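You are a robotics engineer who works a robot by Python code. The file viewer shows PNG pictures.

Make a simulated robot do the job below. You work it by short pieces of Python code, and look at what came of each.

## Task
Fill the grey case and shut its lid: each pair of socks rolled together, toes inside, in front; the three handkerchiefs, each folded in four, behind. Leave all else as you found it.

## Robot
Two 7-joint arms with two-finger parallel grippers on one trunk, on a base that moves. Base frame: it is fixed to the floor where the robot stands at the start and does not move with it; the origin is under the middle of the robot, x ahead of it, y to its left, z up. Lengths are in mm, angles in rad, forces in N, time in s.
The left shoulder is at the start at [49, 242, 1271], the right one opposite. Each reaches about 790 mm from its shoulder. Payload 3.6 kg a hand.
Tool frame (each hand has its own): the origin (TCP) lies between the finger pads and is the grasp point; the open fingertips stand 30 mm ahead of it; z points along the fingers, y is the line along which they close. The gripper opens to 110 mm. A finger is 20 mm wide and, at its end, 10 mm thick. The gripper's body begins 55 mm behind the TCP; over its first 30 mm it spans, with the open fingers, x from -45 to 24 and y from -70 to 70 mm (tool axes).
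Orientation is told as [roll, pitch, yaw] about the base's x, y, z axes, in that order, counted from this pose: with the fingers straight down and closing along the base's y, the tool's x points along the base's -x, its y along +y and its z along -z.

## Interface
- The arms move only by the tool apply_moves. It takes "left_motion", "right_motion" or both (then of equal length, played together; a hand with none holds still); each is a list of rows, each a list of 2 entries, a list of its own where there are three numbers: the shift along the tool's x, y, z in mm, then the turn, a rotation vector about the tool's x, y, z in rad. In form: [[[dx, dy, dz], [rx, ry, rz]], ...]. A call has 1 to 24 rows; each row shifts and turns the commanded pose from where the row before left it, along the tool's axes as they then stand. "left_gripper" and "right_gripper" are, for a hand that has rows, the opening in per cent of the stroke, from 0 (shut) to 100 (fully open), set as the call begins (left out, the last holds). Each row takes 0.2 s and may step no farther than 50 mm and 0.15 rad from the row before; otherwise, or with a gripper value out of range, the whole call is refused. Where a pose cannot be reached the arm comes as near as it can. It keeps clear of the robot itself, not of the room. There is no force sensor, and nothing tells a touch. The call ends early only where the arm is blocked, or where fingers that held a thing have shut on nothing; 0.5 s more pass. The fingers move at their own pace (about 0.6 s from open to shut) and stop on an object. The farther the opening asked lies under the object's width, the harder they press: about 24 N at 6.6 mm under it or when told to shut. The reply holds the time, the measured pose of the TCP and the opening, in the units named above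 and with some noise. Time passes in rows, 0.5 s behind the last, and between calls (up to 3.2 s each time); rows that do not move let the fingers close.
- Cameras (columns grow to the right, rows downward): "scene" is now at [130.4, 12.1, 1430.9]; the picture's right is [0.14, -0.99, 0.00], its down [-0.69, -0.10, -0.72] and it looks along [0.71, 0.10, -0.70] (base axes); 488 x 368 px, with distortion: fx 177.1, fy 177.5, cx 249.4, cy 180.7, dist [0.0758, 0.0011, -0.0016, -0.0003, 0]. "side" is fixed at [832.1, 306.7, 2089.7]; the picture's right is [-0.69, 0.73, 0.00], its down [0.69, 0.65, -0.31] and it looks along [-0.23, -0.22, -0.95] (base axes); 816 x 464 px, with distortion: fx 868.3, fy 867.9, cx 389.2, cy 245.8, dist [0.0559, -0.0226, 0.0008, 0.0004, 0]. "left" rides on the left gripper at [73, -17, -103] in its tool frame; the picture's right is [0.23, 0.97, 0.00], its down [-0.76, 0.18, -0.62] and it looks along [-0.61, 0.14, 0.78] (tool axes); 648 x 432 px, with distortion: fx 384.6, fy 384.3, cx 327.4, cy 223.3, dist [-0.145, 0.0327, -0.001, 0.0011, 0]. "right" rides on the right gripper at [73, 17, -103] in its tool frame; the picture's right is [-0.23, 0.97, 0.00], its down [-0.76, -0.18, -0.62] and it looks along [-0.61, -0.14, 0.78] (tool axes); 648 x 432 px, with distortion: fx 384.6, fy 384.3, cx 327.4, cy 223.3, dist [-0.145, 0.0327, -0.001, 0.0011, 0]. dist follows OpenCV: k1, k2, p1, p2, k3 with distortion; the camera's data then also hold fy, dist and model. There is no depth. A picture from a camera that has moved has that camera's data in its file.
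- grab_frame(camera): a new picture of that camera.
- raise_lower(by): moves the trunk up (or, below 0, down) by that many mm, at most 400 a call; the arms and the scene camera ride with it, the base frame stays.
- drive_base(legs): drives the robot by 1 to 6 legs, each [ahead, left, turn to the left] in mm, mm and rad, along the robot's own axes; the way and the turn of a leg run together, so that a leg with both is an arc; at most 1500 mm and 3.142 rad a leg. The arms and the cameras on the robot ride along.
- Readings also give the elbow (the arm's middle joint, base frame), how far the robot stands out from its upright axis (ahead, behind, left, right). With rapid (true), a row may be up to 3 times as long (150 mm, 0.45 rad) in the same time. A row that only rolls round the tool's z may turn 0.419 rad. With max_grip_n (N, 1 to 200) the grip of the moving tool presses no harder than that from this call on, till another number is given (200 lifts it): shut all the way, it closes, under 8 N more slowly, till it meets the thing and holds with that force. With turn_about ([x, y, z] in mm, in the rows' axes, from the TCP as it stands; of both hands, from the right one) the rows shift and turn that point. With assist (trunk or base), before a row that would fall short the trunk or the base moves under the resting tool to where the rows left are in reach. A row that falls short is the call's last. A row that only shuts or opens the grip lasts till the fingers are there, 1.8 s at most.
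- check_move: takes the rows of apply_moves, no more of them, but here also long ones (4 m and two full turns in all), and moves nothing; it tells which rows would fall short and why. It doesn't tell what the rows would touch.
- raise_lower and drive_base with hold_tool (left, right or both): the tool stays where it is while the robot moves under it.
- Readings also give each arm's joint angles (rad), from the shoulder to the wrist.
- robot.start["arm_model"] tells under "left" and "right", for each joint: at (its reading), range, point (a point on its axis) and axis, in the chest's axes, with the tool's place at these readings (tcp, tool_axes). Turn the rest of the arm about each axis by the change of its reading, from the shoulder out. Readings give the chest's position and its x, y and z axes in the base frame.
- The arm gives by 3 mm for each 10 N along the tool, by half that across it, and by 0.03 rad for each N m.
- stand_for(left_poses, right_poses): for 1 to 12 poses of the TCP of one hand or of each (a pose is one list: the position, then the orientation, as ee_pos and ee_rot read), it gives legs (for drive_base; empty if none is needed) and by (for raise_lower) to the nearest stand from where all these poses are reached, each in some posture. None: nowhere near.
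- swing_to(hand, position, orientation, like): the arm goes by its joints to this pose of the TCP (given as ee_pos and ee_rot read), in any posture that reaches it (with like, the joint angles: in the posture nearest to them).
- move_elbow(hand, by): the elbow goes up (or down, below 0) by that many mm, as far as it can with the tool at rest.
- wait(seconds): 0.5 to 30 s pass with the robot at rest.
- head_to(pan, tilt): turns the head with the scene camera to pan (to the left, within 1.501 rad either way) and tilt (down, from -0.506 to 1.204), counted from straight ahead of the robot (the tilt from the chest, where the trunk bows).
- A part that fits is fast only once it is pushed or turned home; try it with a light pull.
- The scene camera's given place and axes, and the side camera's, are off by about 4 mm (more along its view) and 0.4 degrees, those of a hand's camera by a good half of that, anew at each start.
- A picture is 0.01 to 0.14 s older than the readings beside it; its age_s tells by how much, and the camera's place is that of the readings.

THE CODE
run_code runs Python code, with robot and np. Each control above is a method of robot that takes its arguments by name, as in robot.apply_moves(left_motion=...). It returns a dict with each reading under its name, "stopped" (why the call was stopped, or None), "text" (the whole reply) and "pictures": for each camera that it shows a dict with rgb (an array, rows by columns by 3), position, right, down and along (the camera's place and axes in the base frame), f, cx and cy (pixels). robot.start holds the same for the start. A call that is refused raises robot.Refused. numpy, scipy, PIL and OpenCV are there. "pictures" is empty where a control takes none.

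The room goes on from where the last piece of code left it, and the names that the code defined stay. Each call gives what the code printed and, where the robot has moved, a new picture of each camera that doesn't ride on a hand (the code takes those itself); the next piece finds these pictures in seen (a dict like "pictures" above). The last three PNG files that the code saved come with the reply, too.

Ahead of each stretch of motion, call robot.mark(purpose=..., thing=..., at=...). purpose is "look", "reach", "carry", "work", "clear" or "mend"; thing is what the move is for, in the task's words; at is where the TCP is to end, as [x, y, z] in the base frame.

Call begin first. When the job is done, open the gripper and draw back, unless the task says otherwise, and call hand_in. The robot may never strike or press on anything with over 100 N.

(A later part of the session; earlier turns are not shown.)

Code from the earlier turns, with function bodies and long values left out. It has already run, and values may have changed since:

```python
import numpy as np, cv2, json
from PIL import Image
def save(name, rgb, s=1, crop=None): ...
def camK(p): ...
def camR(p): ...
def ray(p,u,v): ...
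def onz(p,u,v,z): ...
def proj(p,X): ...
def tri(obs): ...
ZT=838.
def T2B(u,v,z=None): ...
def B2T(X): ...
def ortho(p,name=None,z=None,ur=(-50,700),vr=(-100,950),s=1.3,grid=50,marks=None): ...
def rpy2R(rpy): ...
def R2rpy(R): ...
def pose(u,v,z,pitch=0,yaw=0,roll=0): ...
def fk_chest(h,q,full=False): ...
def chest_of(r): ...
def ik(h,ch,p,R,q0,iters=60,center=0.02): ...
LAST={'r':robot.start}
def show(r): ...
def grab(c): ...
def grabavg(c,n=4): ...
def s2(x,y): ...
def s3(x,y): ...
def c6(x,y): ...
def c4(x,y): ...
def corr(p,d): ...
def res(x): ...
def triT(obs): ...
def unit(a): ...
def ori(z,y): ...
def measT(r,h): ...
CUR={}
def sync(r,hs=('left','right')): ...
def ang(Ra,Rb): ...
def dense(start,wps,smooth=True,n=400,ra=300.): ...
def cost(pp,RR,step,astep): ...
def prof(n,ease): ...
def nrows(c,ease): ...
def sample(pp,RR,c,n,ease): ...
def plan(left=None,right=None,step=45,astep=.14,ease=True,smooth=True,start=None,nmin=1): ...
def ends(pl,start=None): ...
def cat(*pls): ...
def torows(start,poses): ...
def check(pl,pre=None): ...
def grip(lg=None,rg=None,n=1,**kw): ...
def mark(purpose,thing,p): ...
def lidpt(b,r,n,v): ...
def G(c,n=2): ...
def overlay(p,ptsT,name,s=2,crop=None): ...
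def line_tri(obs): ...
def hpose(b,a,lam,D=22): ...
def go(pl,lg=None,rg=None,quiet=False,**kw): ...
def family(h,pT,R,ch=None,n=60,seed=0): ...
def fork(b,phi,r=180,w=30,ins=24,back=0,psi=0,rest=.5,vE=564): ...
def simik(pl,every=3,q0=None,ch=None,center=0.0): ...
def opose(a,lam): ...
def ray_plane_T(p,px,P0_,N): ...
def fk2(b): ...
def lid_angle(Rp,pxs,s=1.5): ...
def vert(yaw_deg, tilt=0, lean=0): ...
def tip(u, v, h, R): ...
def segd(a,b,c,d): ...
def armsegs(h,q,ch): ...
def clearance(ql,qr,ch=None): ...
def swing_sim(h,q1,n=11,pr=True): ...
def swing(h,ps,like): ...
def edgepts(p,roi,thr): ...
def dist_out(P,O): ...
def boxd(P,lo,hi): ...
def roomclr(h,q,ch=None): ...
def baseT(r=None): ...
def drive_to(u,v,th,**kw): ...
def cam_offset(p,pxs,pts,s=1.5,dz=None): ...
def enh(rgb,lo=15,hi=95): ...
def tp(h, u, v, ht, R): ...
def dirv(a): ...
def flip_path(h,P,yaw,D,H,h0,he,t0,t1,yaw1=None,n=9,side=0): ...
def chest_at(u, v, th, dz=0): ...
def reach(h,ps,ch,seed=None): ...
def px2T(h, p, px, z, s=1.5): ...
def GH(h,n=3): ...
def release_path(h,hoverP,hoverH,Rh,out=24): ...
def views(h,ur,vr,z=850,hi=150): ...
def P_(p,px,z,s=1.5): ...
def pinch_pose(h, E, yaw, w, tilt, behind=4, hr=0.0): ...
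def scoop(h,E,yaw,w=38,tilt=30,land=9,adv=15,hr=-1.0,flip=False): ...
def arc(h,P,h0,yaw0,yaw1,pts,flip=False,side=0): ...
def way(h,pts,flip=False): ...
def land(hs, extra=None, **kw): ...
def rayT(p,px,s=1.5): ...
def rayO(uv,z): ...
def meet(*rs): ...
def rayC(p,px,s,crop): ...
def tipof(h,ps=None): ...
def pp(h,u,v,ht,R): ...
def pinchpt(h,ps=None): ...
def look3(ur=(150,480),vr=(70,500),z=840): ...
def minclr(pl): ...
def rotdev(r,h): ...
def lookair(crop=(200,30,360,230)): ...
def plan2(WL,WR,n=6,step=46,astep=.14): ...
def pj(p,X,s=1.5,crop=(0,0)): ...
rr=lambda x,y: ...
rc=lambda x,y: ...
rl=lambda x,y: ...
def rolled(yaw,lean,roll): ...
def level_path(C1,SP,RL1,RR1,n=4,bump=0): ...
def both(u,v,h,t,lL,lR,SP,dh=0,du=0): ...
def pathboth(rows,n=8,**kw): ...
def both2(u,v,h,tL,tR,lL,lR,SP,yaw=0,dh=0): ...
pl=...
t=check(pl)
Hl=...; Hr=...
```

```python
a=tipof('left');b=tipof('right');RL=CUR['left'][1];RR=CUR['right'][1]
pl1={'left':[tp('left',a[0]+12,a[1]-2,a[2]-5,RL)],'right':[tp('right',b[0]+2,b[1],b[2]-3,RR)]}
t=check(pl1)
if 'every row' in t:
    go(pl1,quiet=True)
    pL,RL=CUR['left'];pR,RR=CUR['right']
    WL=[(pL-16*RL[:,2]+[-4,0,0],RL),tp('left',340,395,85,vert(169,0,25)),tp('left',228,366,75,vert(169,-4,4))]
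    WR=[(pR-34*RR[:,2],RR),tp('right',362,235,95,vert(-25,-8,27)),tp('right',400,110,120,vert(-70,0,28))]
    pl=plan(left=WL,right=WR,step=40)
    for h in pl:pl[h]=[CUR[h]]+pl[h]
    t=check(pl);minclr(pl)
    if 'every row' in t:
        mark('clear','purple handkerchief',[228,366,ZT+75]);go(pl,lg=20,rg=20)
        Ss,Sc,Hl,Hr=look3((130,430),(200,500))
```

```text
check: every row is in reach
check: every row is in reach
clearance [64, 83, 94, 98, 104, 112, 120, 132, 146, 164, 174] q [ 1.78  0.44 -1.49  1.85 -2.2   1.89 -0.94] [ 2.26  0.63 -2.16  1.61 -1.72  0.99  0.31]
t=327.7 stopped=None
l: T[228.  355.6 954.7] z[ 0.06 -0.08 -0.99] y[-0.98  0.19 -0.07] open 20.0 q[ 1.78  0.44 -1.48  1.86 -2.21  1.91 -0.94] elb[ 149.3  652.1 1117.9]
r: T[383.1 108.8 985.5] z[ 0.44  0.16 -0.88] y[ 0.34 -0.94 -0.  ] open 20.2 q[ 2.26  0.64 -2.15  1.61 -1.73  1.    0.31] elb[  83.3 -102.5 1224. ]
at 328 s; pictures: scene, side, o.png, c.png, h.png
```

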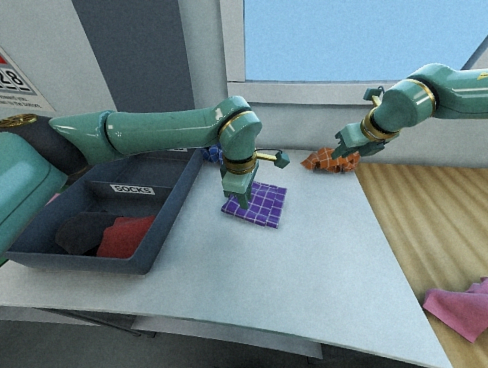

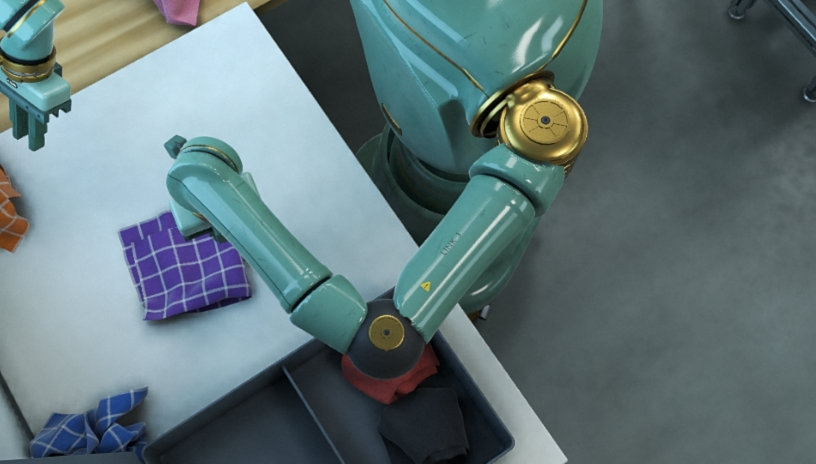

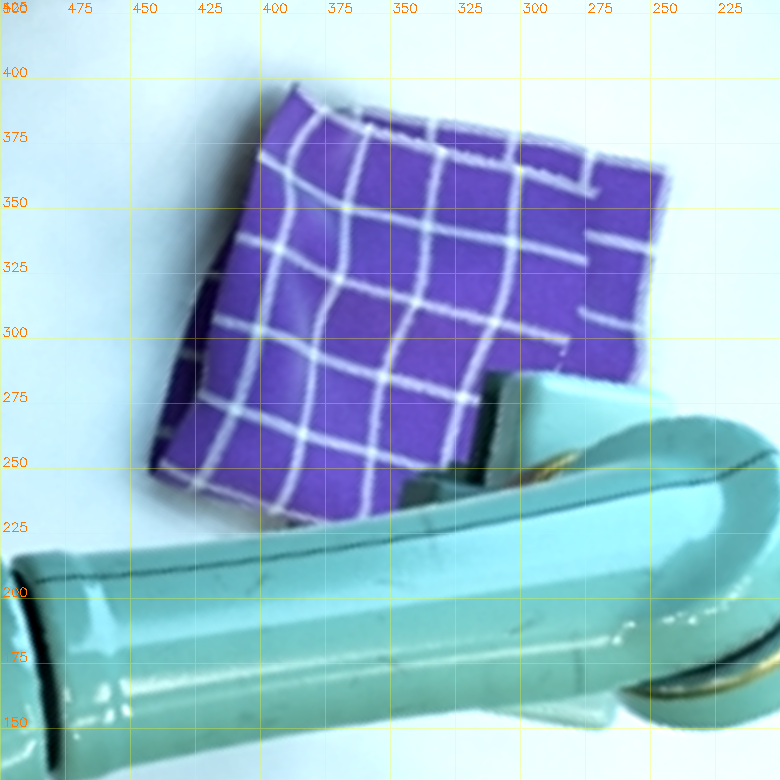

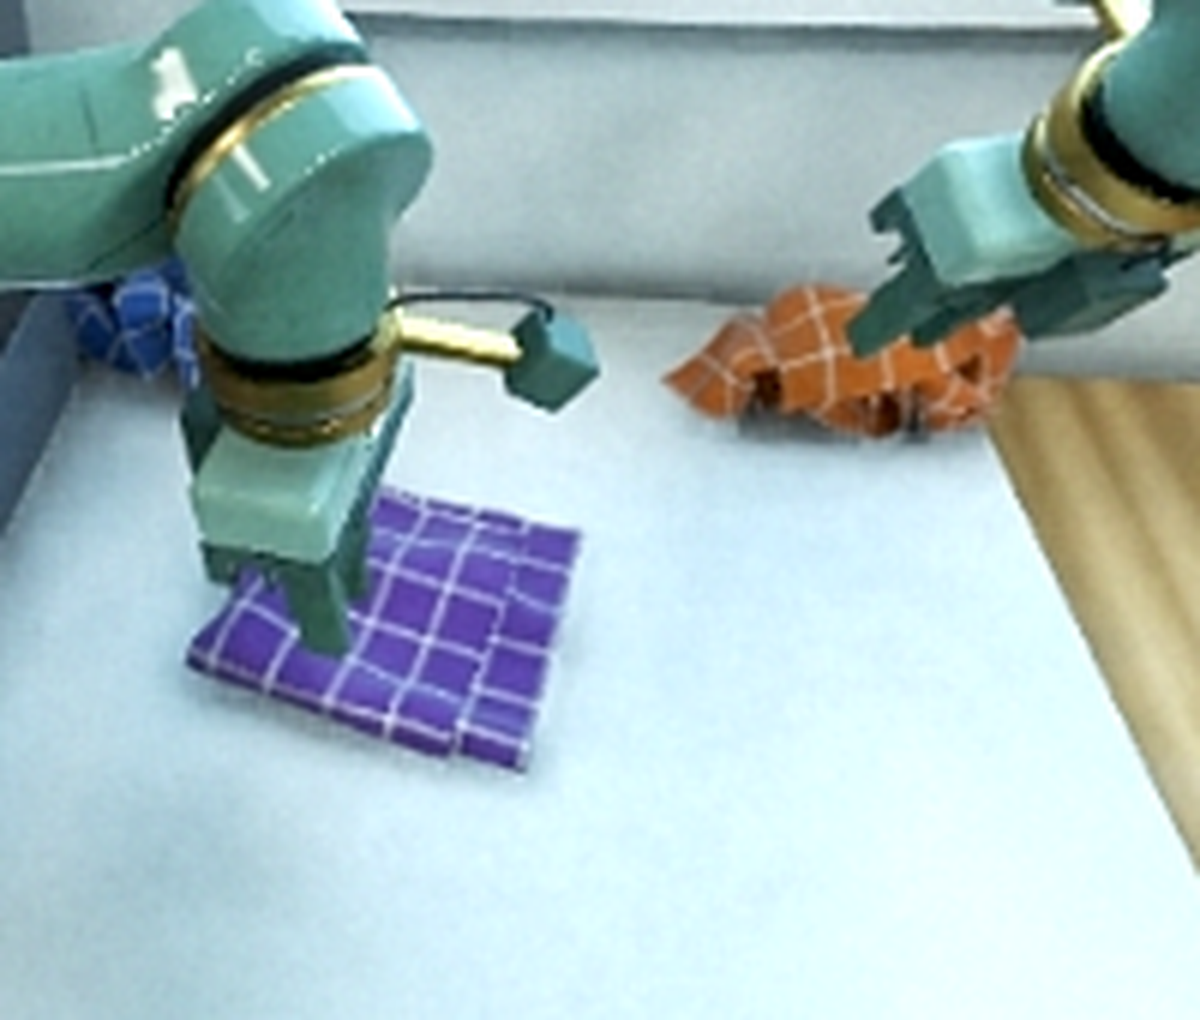

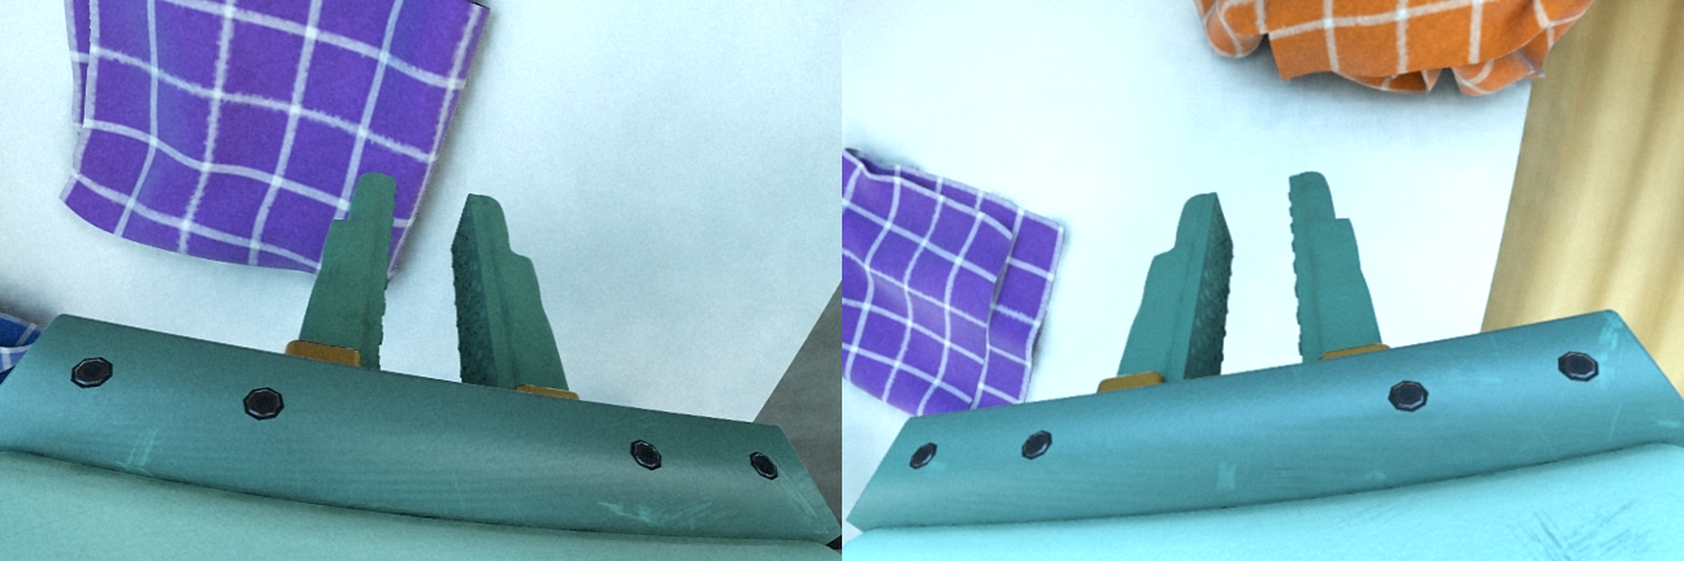

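```python
for px in[(490,10),(466,68),(440,135),(418,205),(392,275)]:print(px,P_(Hl,px,846,1.3).round(1),P_(Hl,px,854,1.3).round(1))
print(meet(rayT(Hl,(362,134),1.3),rayO((256,357),840)),meet(rayT(Hl,(334,218),1.3),rayO((263,384),840)),meet(rayT(Hl,(299,113),1.3),rayO((285,353),840)),meet(rayT(Hl,(218,98),1.3),rayO((314,340),840)))
print(meet(rayT(Hl,(392,275),1.3),rayO((249,442),840)))
save('l.png',enh(Hl['rgb'],10,200),3,(20,0,420,260))
r=LAST['r'];print(rotdev(r,'left'))
```

```text
(490, 10) [210.6 312.3 846. ] [211.1 311.9 854. ]
(466, 68) [217.9 333.9 846. ] [218.2 332.6 854. ]
(440, 135) [226.7 361.1 846. ] [226.5 358.8 854. ]
(418, 205) [234.8 393.1 846. ] [234.4 389.6 854. ]
(392, 275) [246.4 430.7 846. ] [245.5 425.7 854. ]
(array([257.1, 360.9,  13.2]), [1.1, 1.1]) (array([265.6, 392.6,  28.1]), [2.8, 2.8]) (array([285.3, 354.7,   6.9]), [0.5, 0.5]) (array([313.9, 346.3,  19.4]), [0.8, 0.8])
(array([248.4, 439.5,  -6.1]), [0.5, 0.5])
[ 0.12  0.13 -0.07]
at 328 s; pictures: l.png
```

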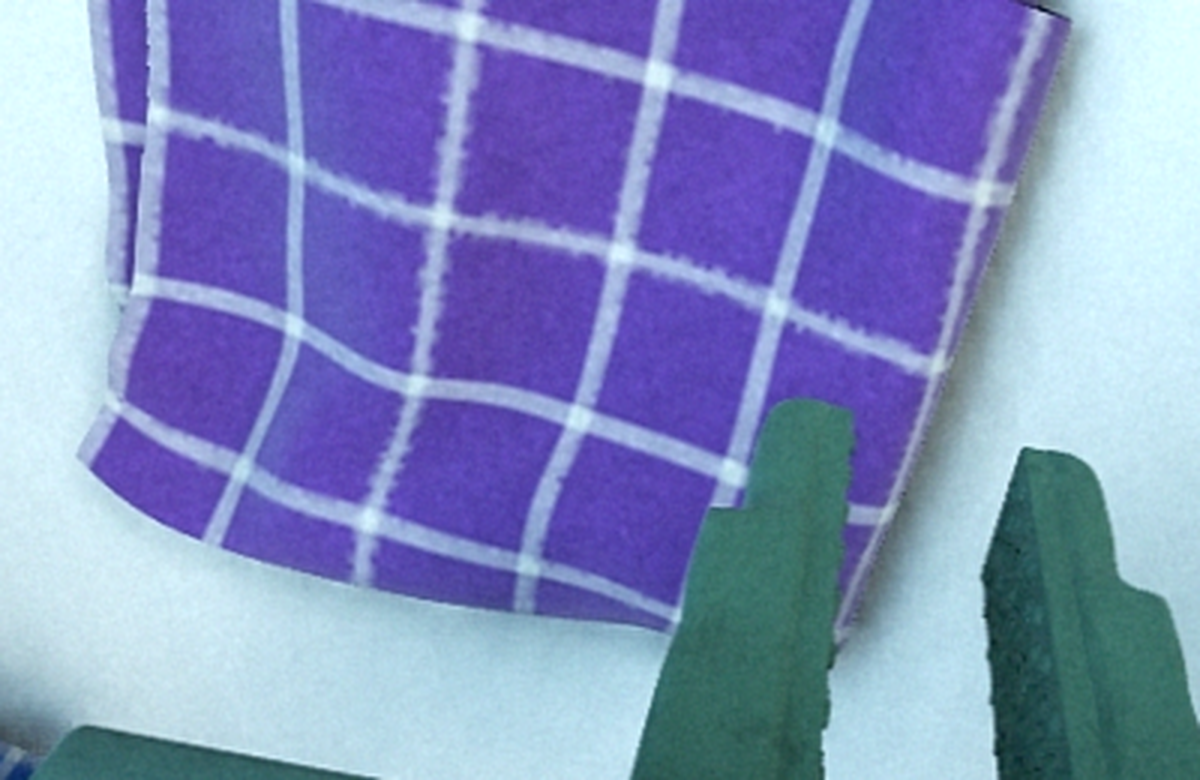

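```python
P=np.array([227,362])+10.5*dirv(-16);Rs=vert(164,-3,0)
mark('reach','purple handkerchief',[*P,ZT])
d=land({'left':(P,Rs,-3.)},lg=31)
print(rotdev(LAST['r'],'left'))
Hl=GH('left',1);save('l.png',enh(Hl['rgb'],10,200),1.5)
```

```text
dev left [ 1.3 -0.4  3.7] 0.005
press {'left': 3.7}
[ 0.21  0.23 -0.04]
at 329 s; pictures: scene, side, l.png
```

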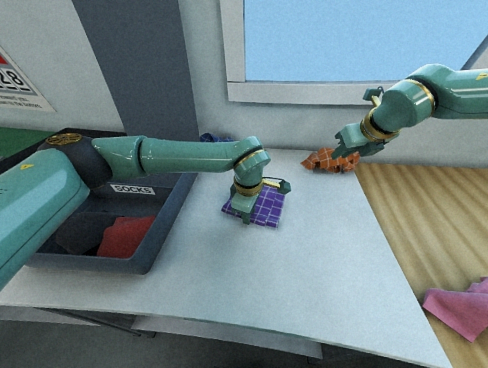

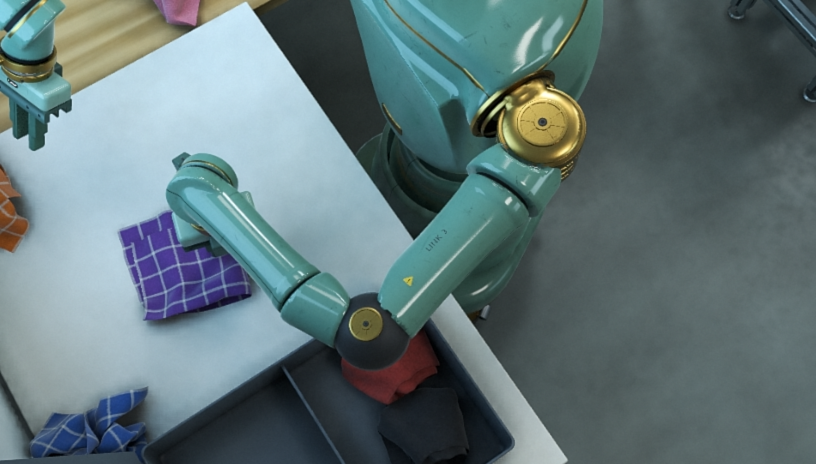

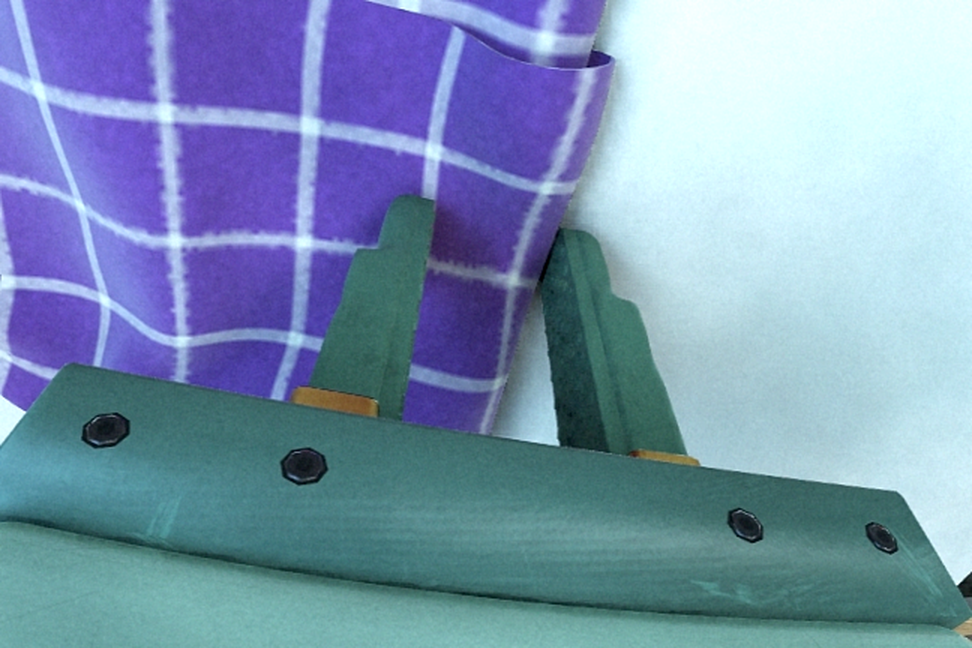

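```python
grip(lg=0)
Hl=GH('left',1);save('l.png',enh(Hl['rgb'],10,200),1.5)
Sc=G('scene',3);save('c.png',enh(Sc['rgb'],10,200),9,(205,160,305,245))
```

```text
t=334.5 stopped=None
l: T[237.  346.1 880.4] z[ 0.05 -0.02 -1.  ] y[-0.96  0.28 -0.06] open 6.1 q[ 1.69  0.36 -1.61  1.76 -2.29  1.81 -1.  ] elb[ 154.8  628.8 1087.1]
r: T[382.3 108.5 985.9] z[ 0.44  0.16 -0.88] y[ 0.34 -0.94  0.  ] open 20.2 q[ 2.26  0.63 -2.15  1.62 -1.73  1.    0.31] elb[  83.3 -102.5 1224. ]
  dev left [ 0.4 -0.5  3.9] 0.006
at 335 s; pictures: scene, side, l.png, c.png
```

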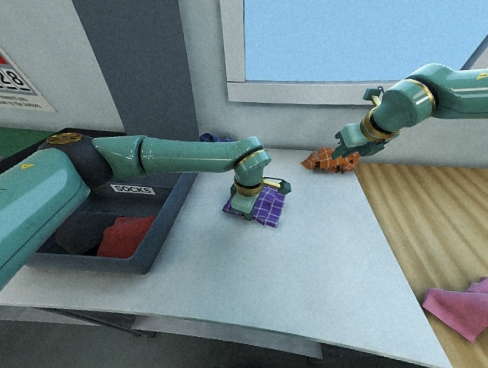

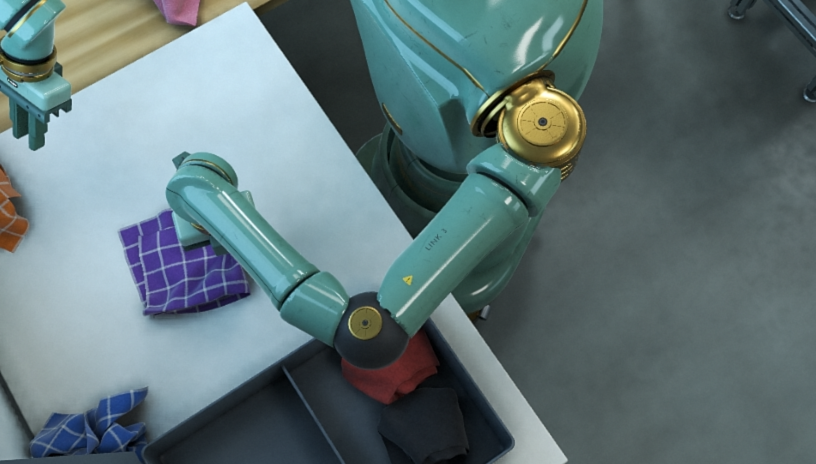

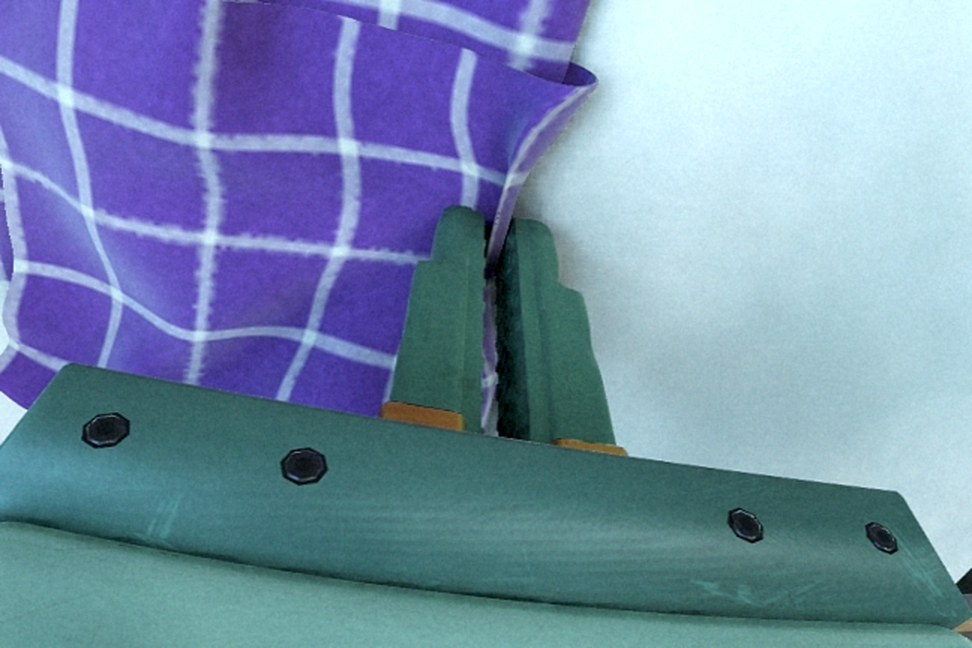

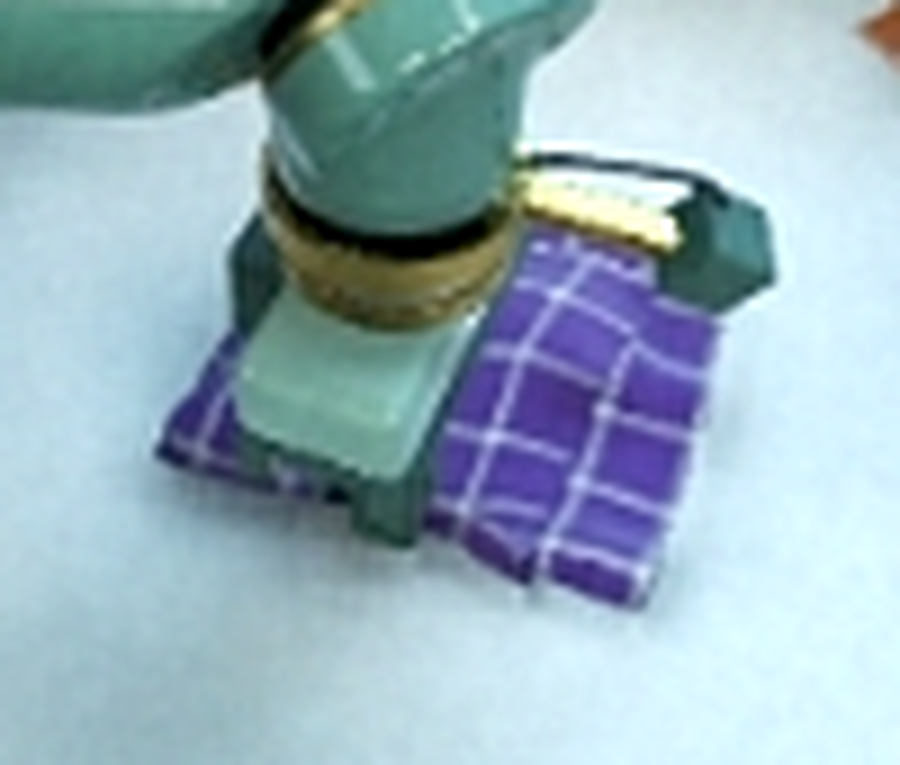

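```python
W=[tp('left',243,358,35,vert(164,-6,0)),tp('left',275,352,105,vert(165,-10,0)),tp('left',310,375,175,vert(178,-10,3)),tp('left',325,440,235,vert(205,-8,8))]
pl=plan(left=W,step=35,astep=.11)
t=check(pl)
if 'every row' in t:
    mark('carry','purple handkerchief',[325,440,ZT+235]);go(pl)
    Hl=GH('left',1);save('l.png',enh(Hl['rgb'],10,200),1.5)
    Sc=G('scene',3);save('c.png',enh(Sc['rgb'],10,200),8,(160,80,280,200))
    Hr=GH('right',1);save('r.png',enh(Hr['rgb'],10,200),1.5)
```

```text
check: every row is in reach
t=337.2 stopped=None
l: T[ 321.6  429.6 1114.4] z[ 0.18 -0.07 -0.98] y[-0.9  -0.42 -0.14] open 1.9 q[ 2.09  0.49 -1.42  1.48 -2.2   2.14 -0.84] elb[ 130.1  667.7 1206.9]
r: T[383.1 108.7 985.4] z[ 0.44  0.16 -0.88] y[ 0.34 -0.94 -0.  ] open 20.2 q[ 2.26  0.64 -2.15  1.62 -1.73  1.    0.31] elb[  83.3 -102.5 1224. ]
at 339 s; pictures: scene, side, l.png, c.png, r.png
```

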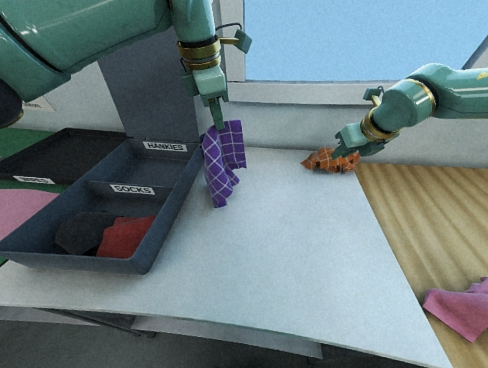

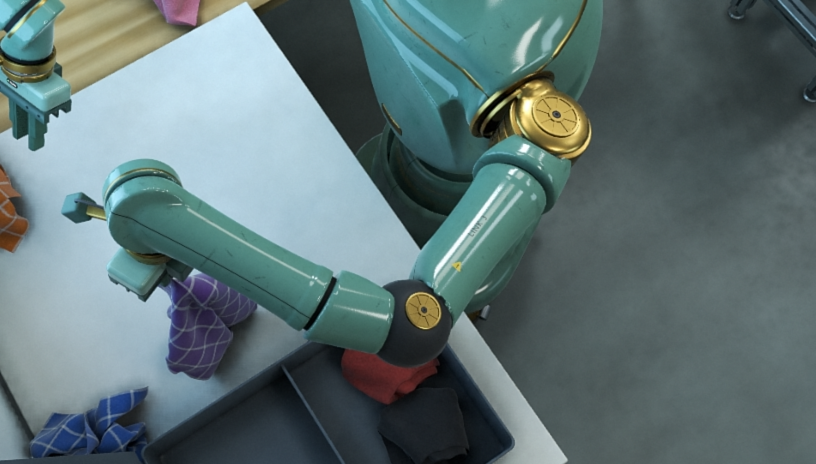

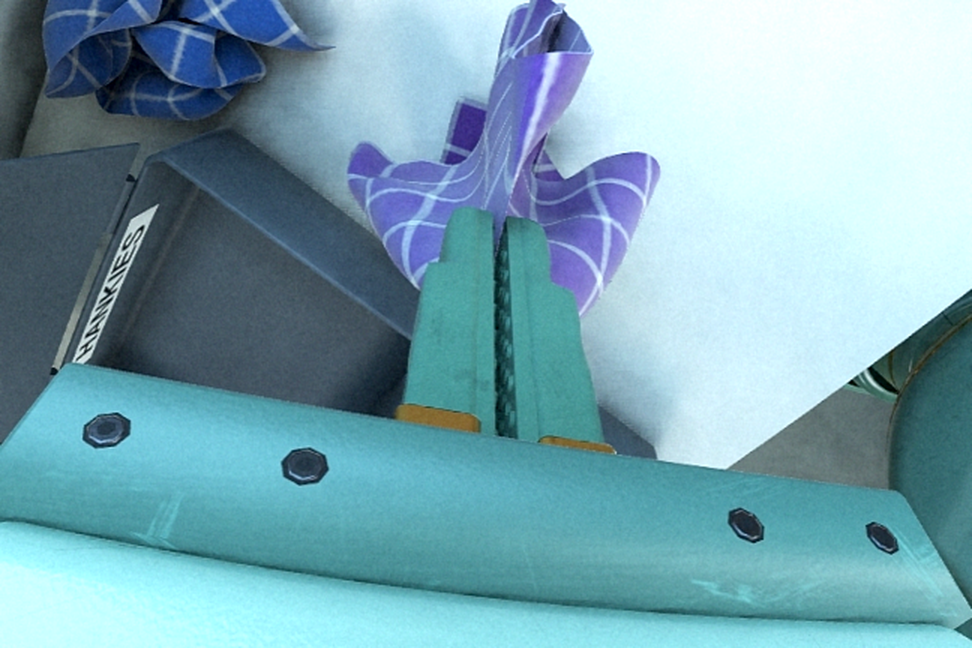

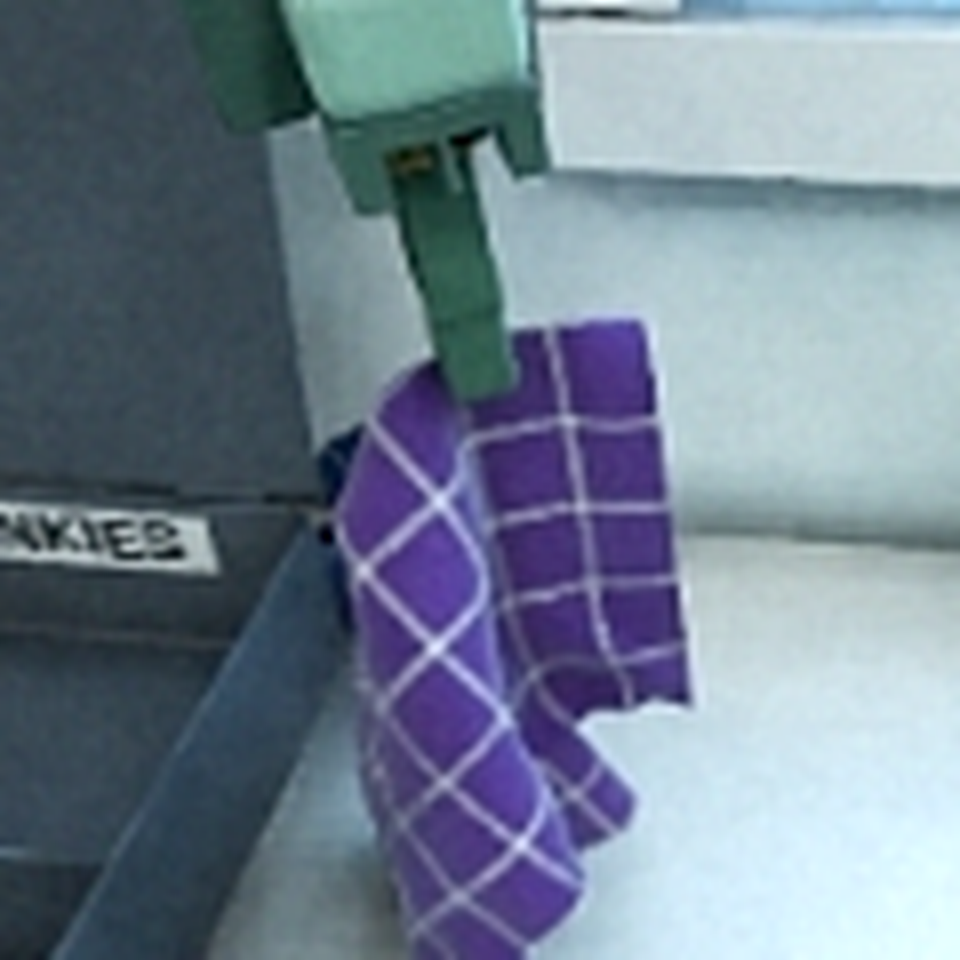

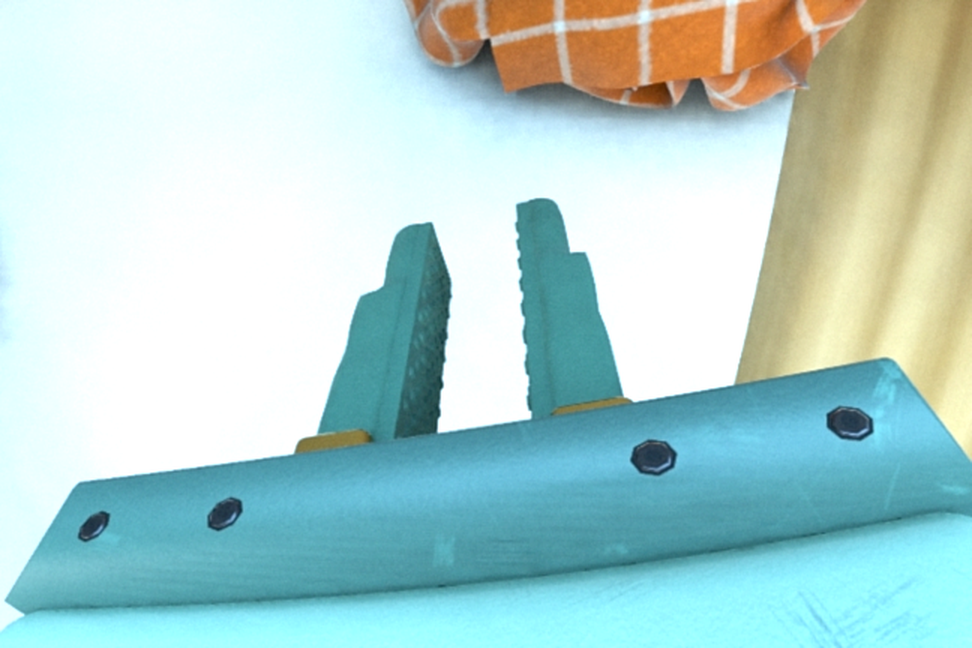

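```python
pl=plan(left=[tp('left',300,420,300,vert(192,-3,22)),tp('left',255,395,340,vert(178,0,45))],right=[tp('right',320,130,190,vert(-35,0,52)),tp('right',255,175,240,vert(0,0,78))],step=40,astep=.13)
t=check(pl);minclr(pl)
if 'every row' in t:
    mark('mend','purple handkerchief',[255,395,ZT+340]);go(pl,rg=70)
    Ss,Sc,Hr=lookair((180,30,340,230))
```

```text
check: every row is in reach
clearance [240, 250, 257, 262, 267, 271, 275, 277, 277, 275, 271, 266, 262] q [ 1.86  0.62 -0.9   1.56 -1.72  1.93 -1.06] [ 1.76  1.08 -1.51  1.79 -0.59  1.06 -1.64]
t=342.2 stopped=None
l: T[ 257.6  403.1 1210.5] z[-0.02 -0.71 -0.71] y[-1.    0.03  0.  ] open 1.9 q[ 1.86  0.61 -0.9   1.56 -1.72  1.93 -1.06] elb[ 122.4  706.1 1155.8]
r: T[ 250.7  148.4 1085.2] z[ 0.    0.98 -0.2 ] y[ 1. -0. -0.] open 70.0 q[ 1.76  1.09 -1.52  1.8  -0.57  1.06 -1.65] elb[   8.2 -198.3 1114.8]
at 345 s; pictures: scene, side, r.png, c.png, s.png
```

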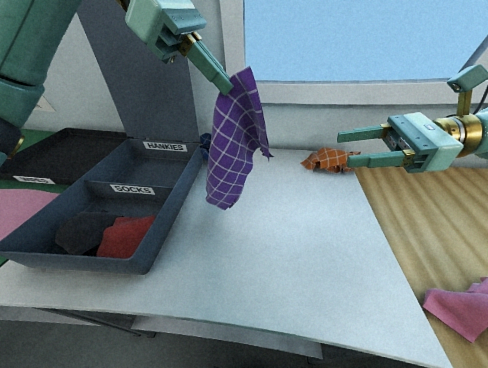

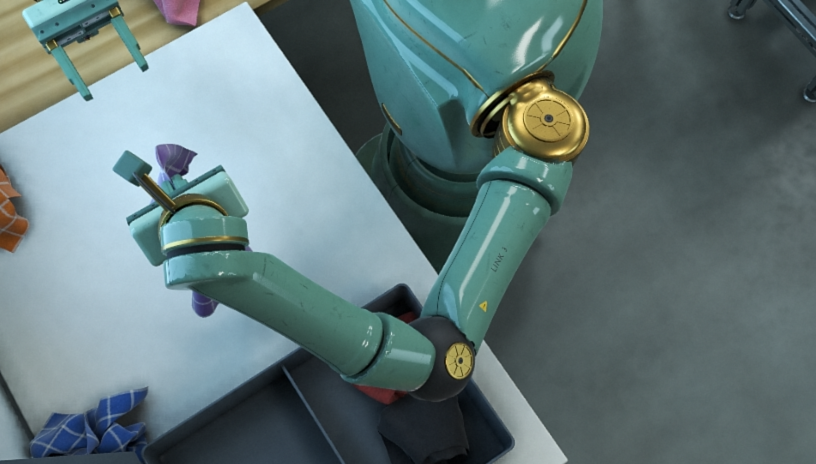

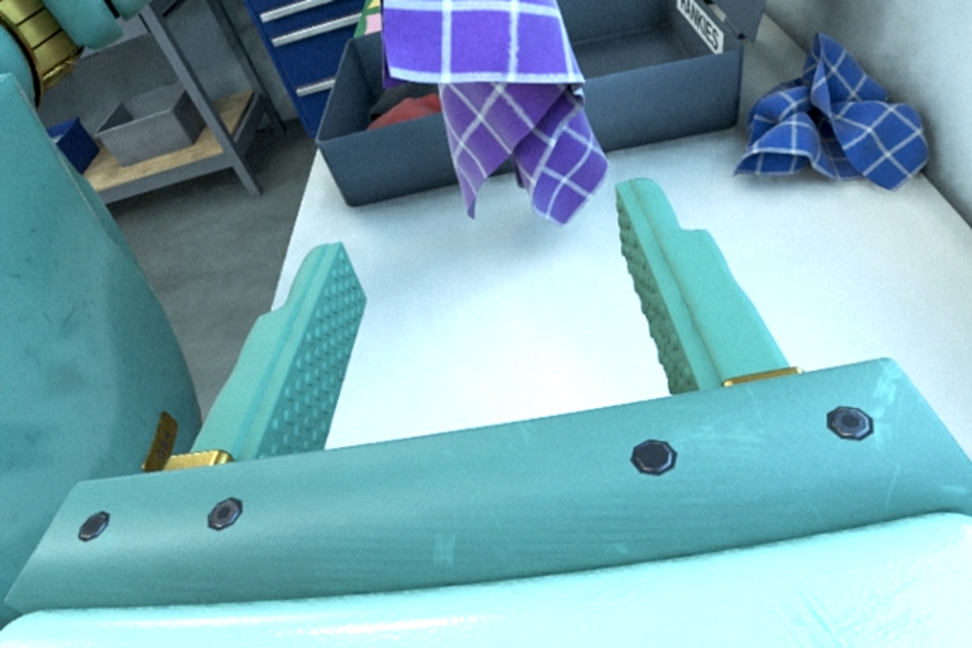

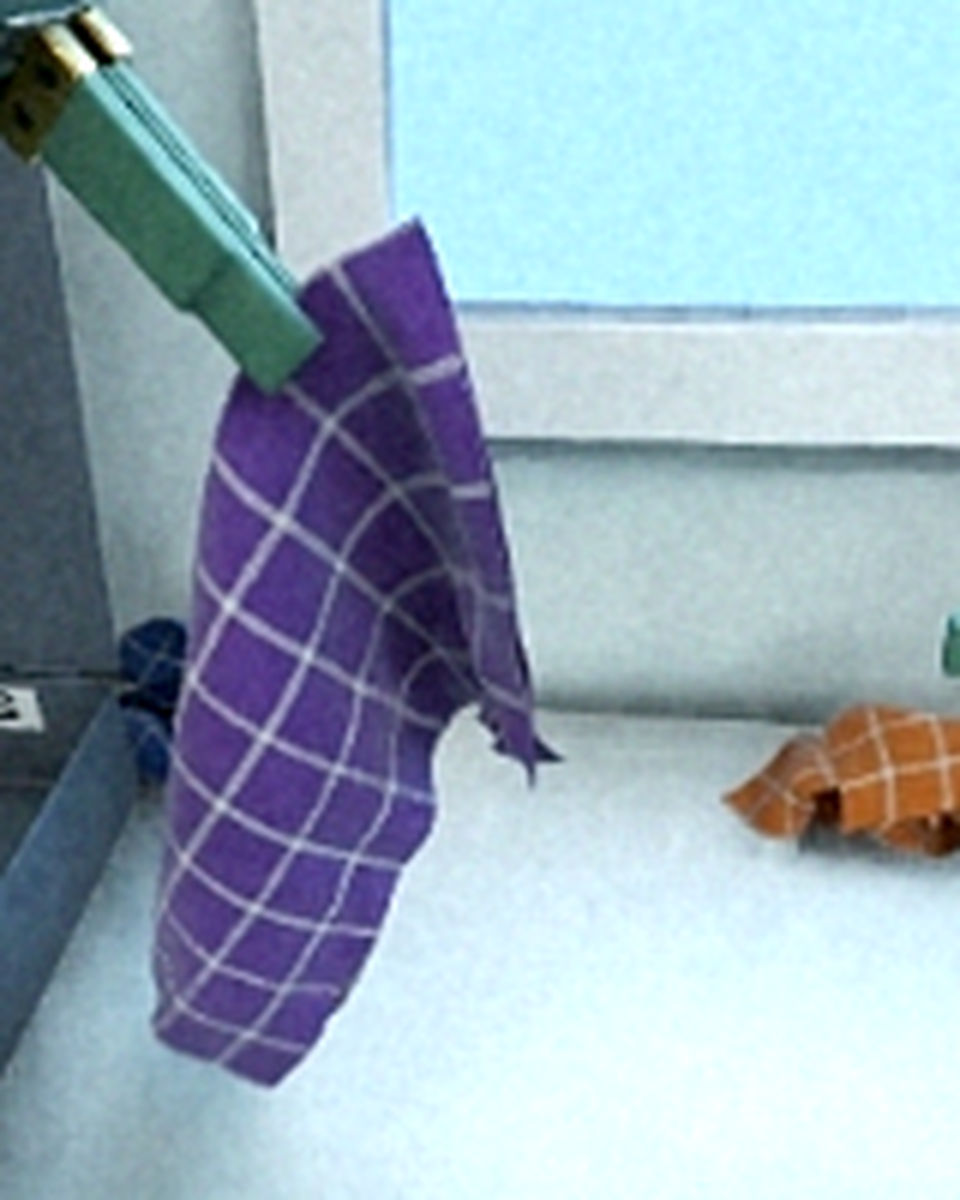

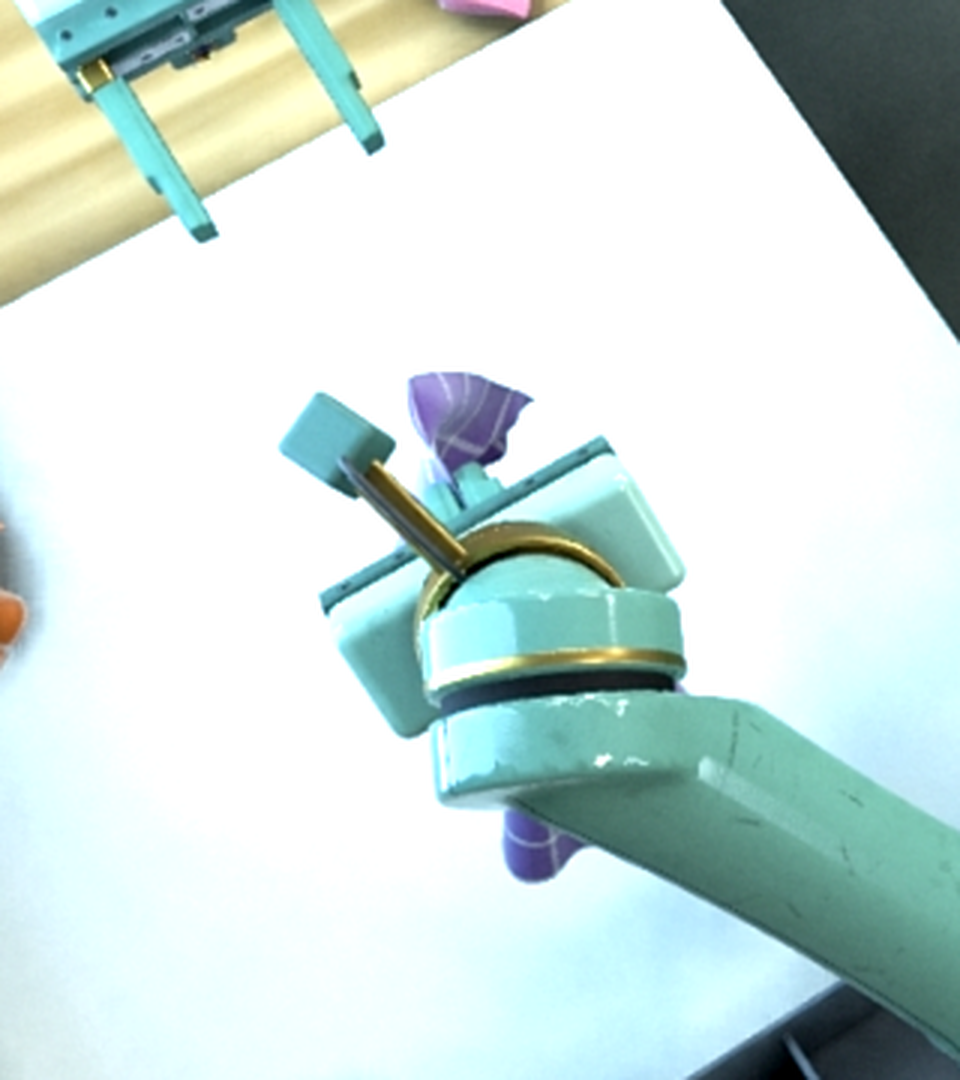

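```python
Hr=GH('right',3);Sc=G('scene',5);Hl=GH('left',2);Ss=G('side',3)
cr=(220,0,440,170);cc=(195,55,295,220);cs=(130,120,220,200)
save('r.png',enh(Hr['rgb'],10,200),5,cr);
a=Image.fromarray(enh(Sc['rgb'],10,200)).crop(cc).resize((700,1155),Image.LANCZOS);b=Image.fromarray(enh(Ss['rgb'],5,150)).crop(cs).resize((720,640),Image.LANCZOS)
im=Image.new('RGB',(1420,1155));im.paste(a,(0,0));im.paste(b,(700,0));im.save('c.png')
save('l.png',enh(Hl['rgb'],10,200),1.5)
```

```text
at 346 s; pictures: r.png, c.png, l.png
```

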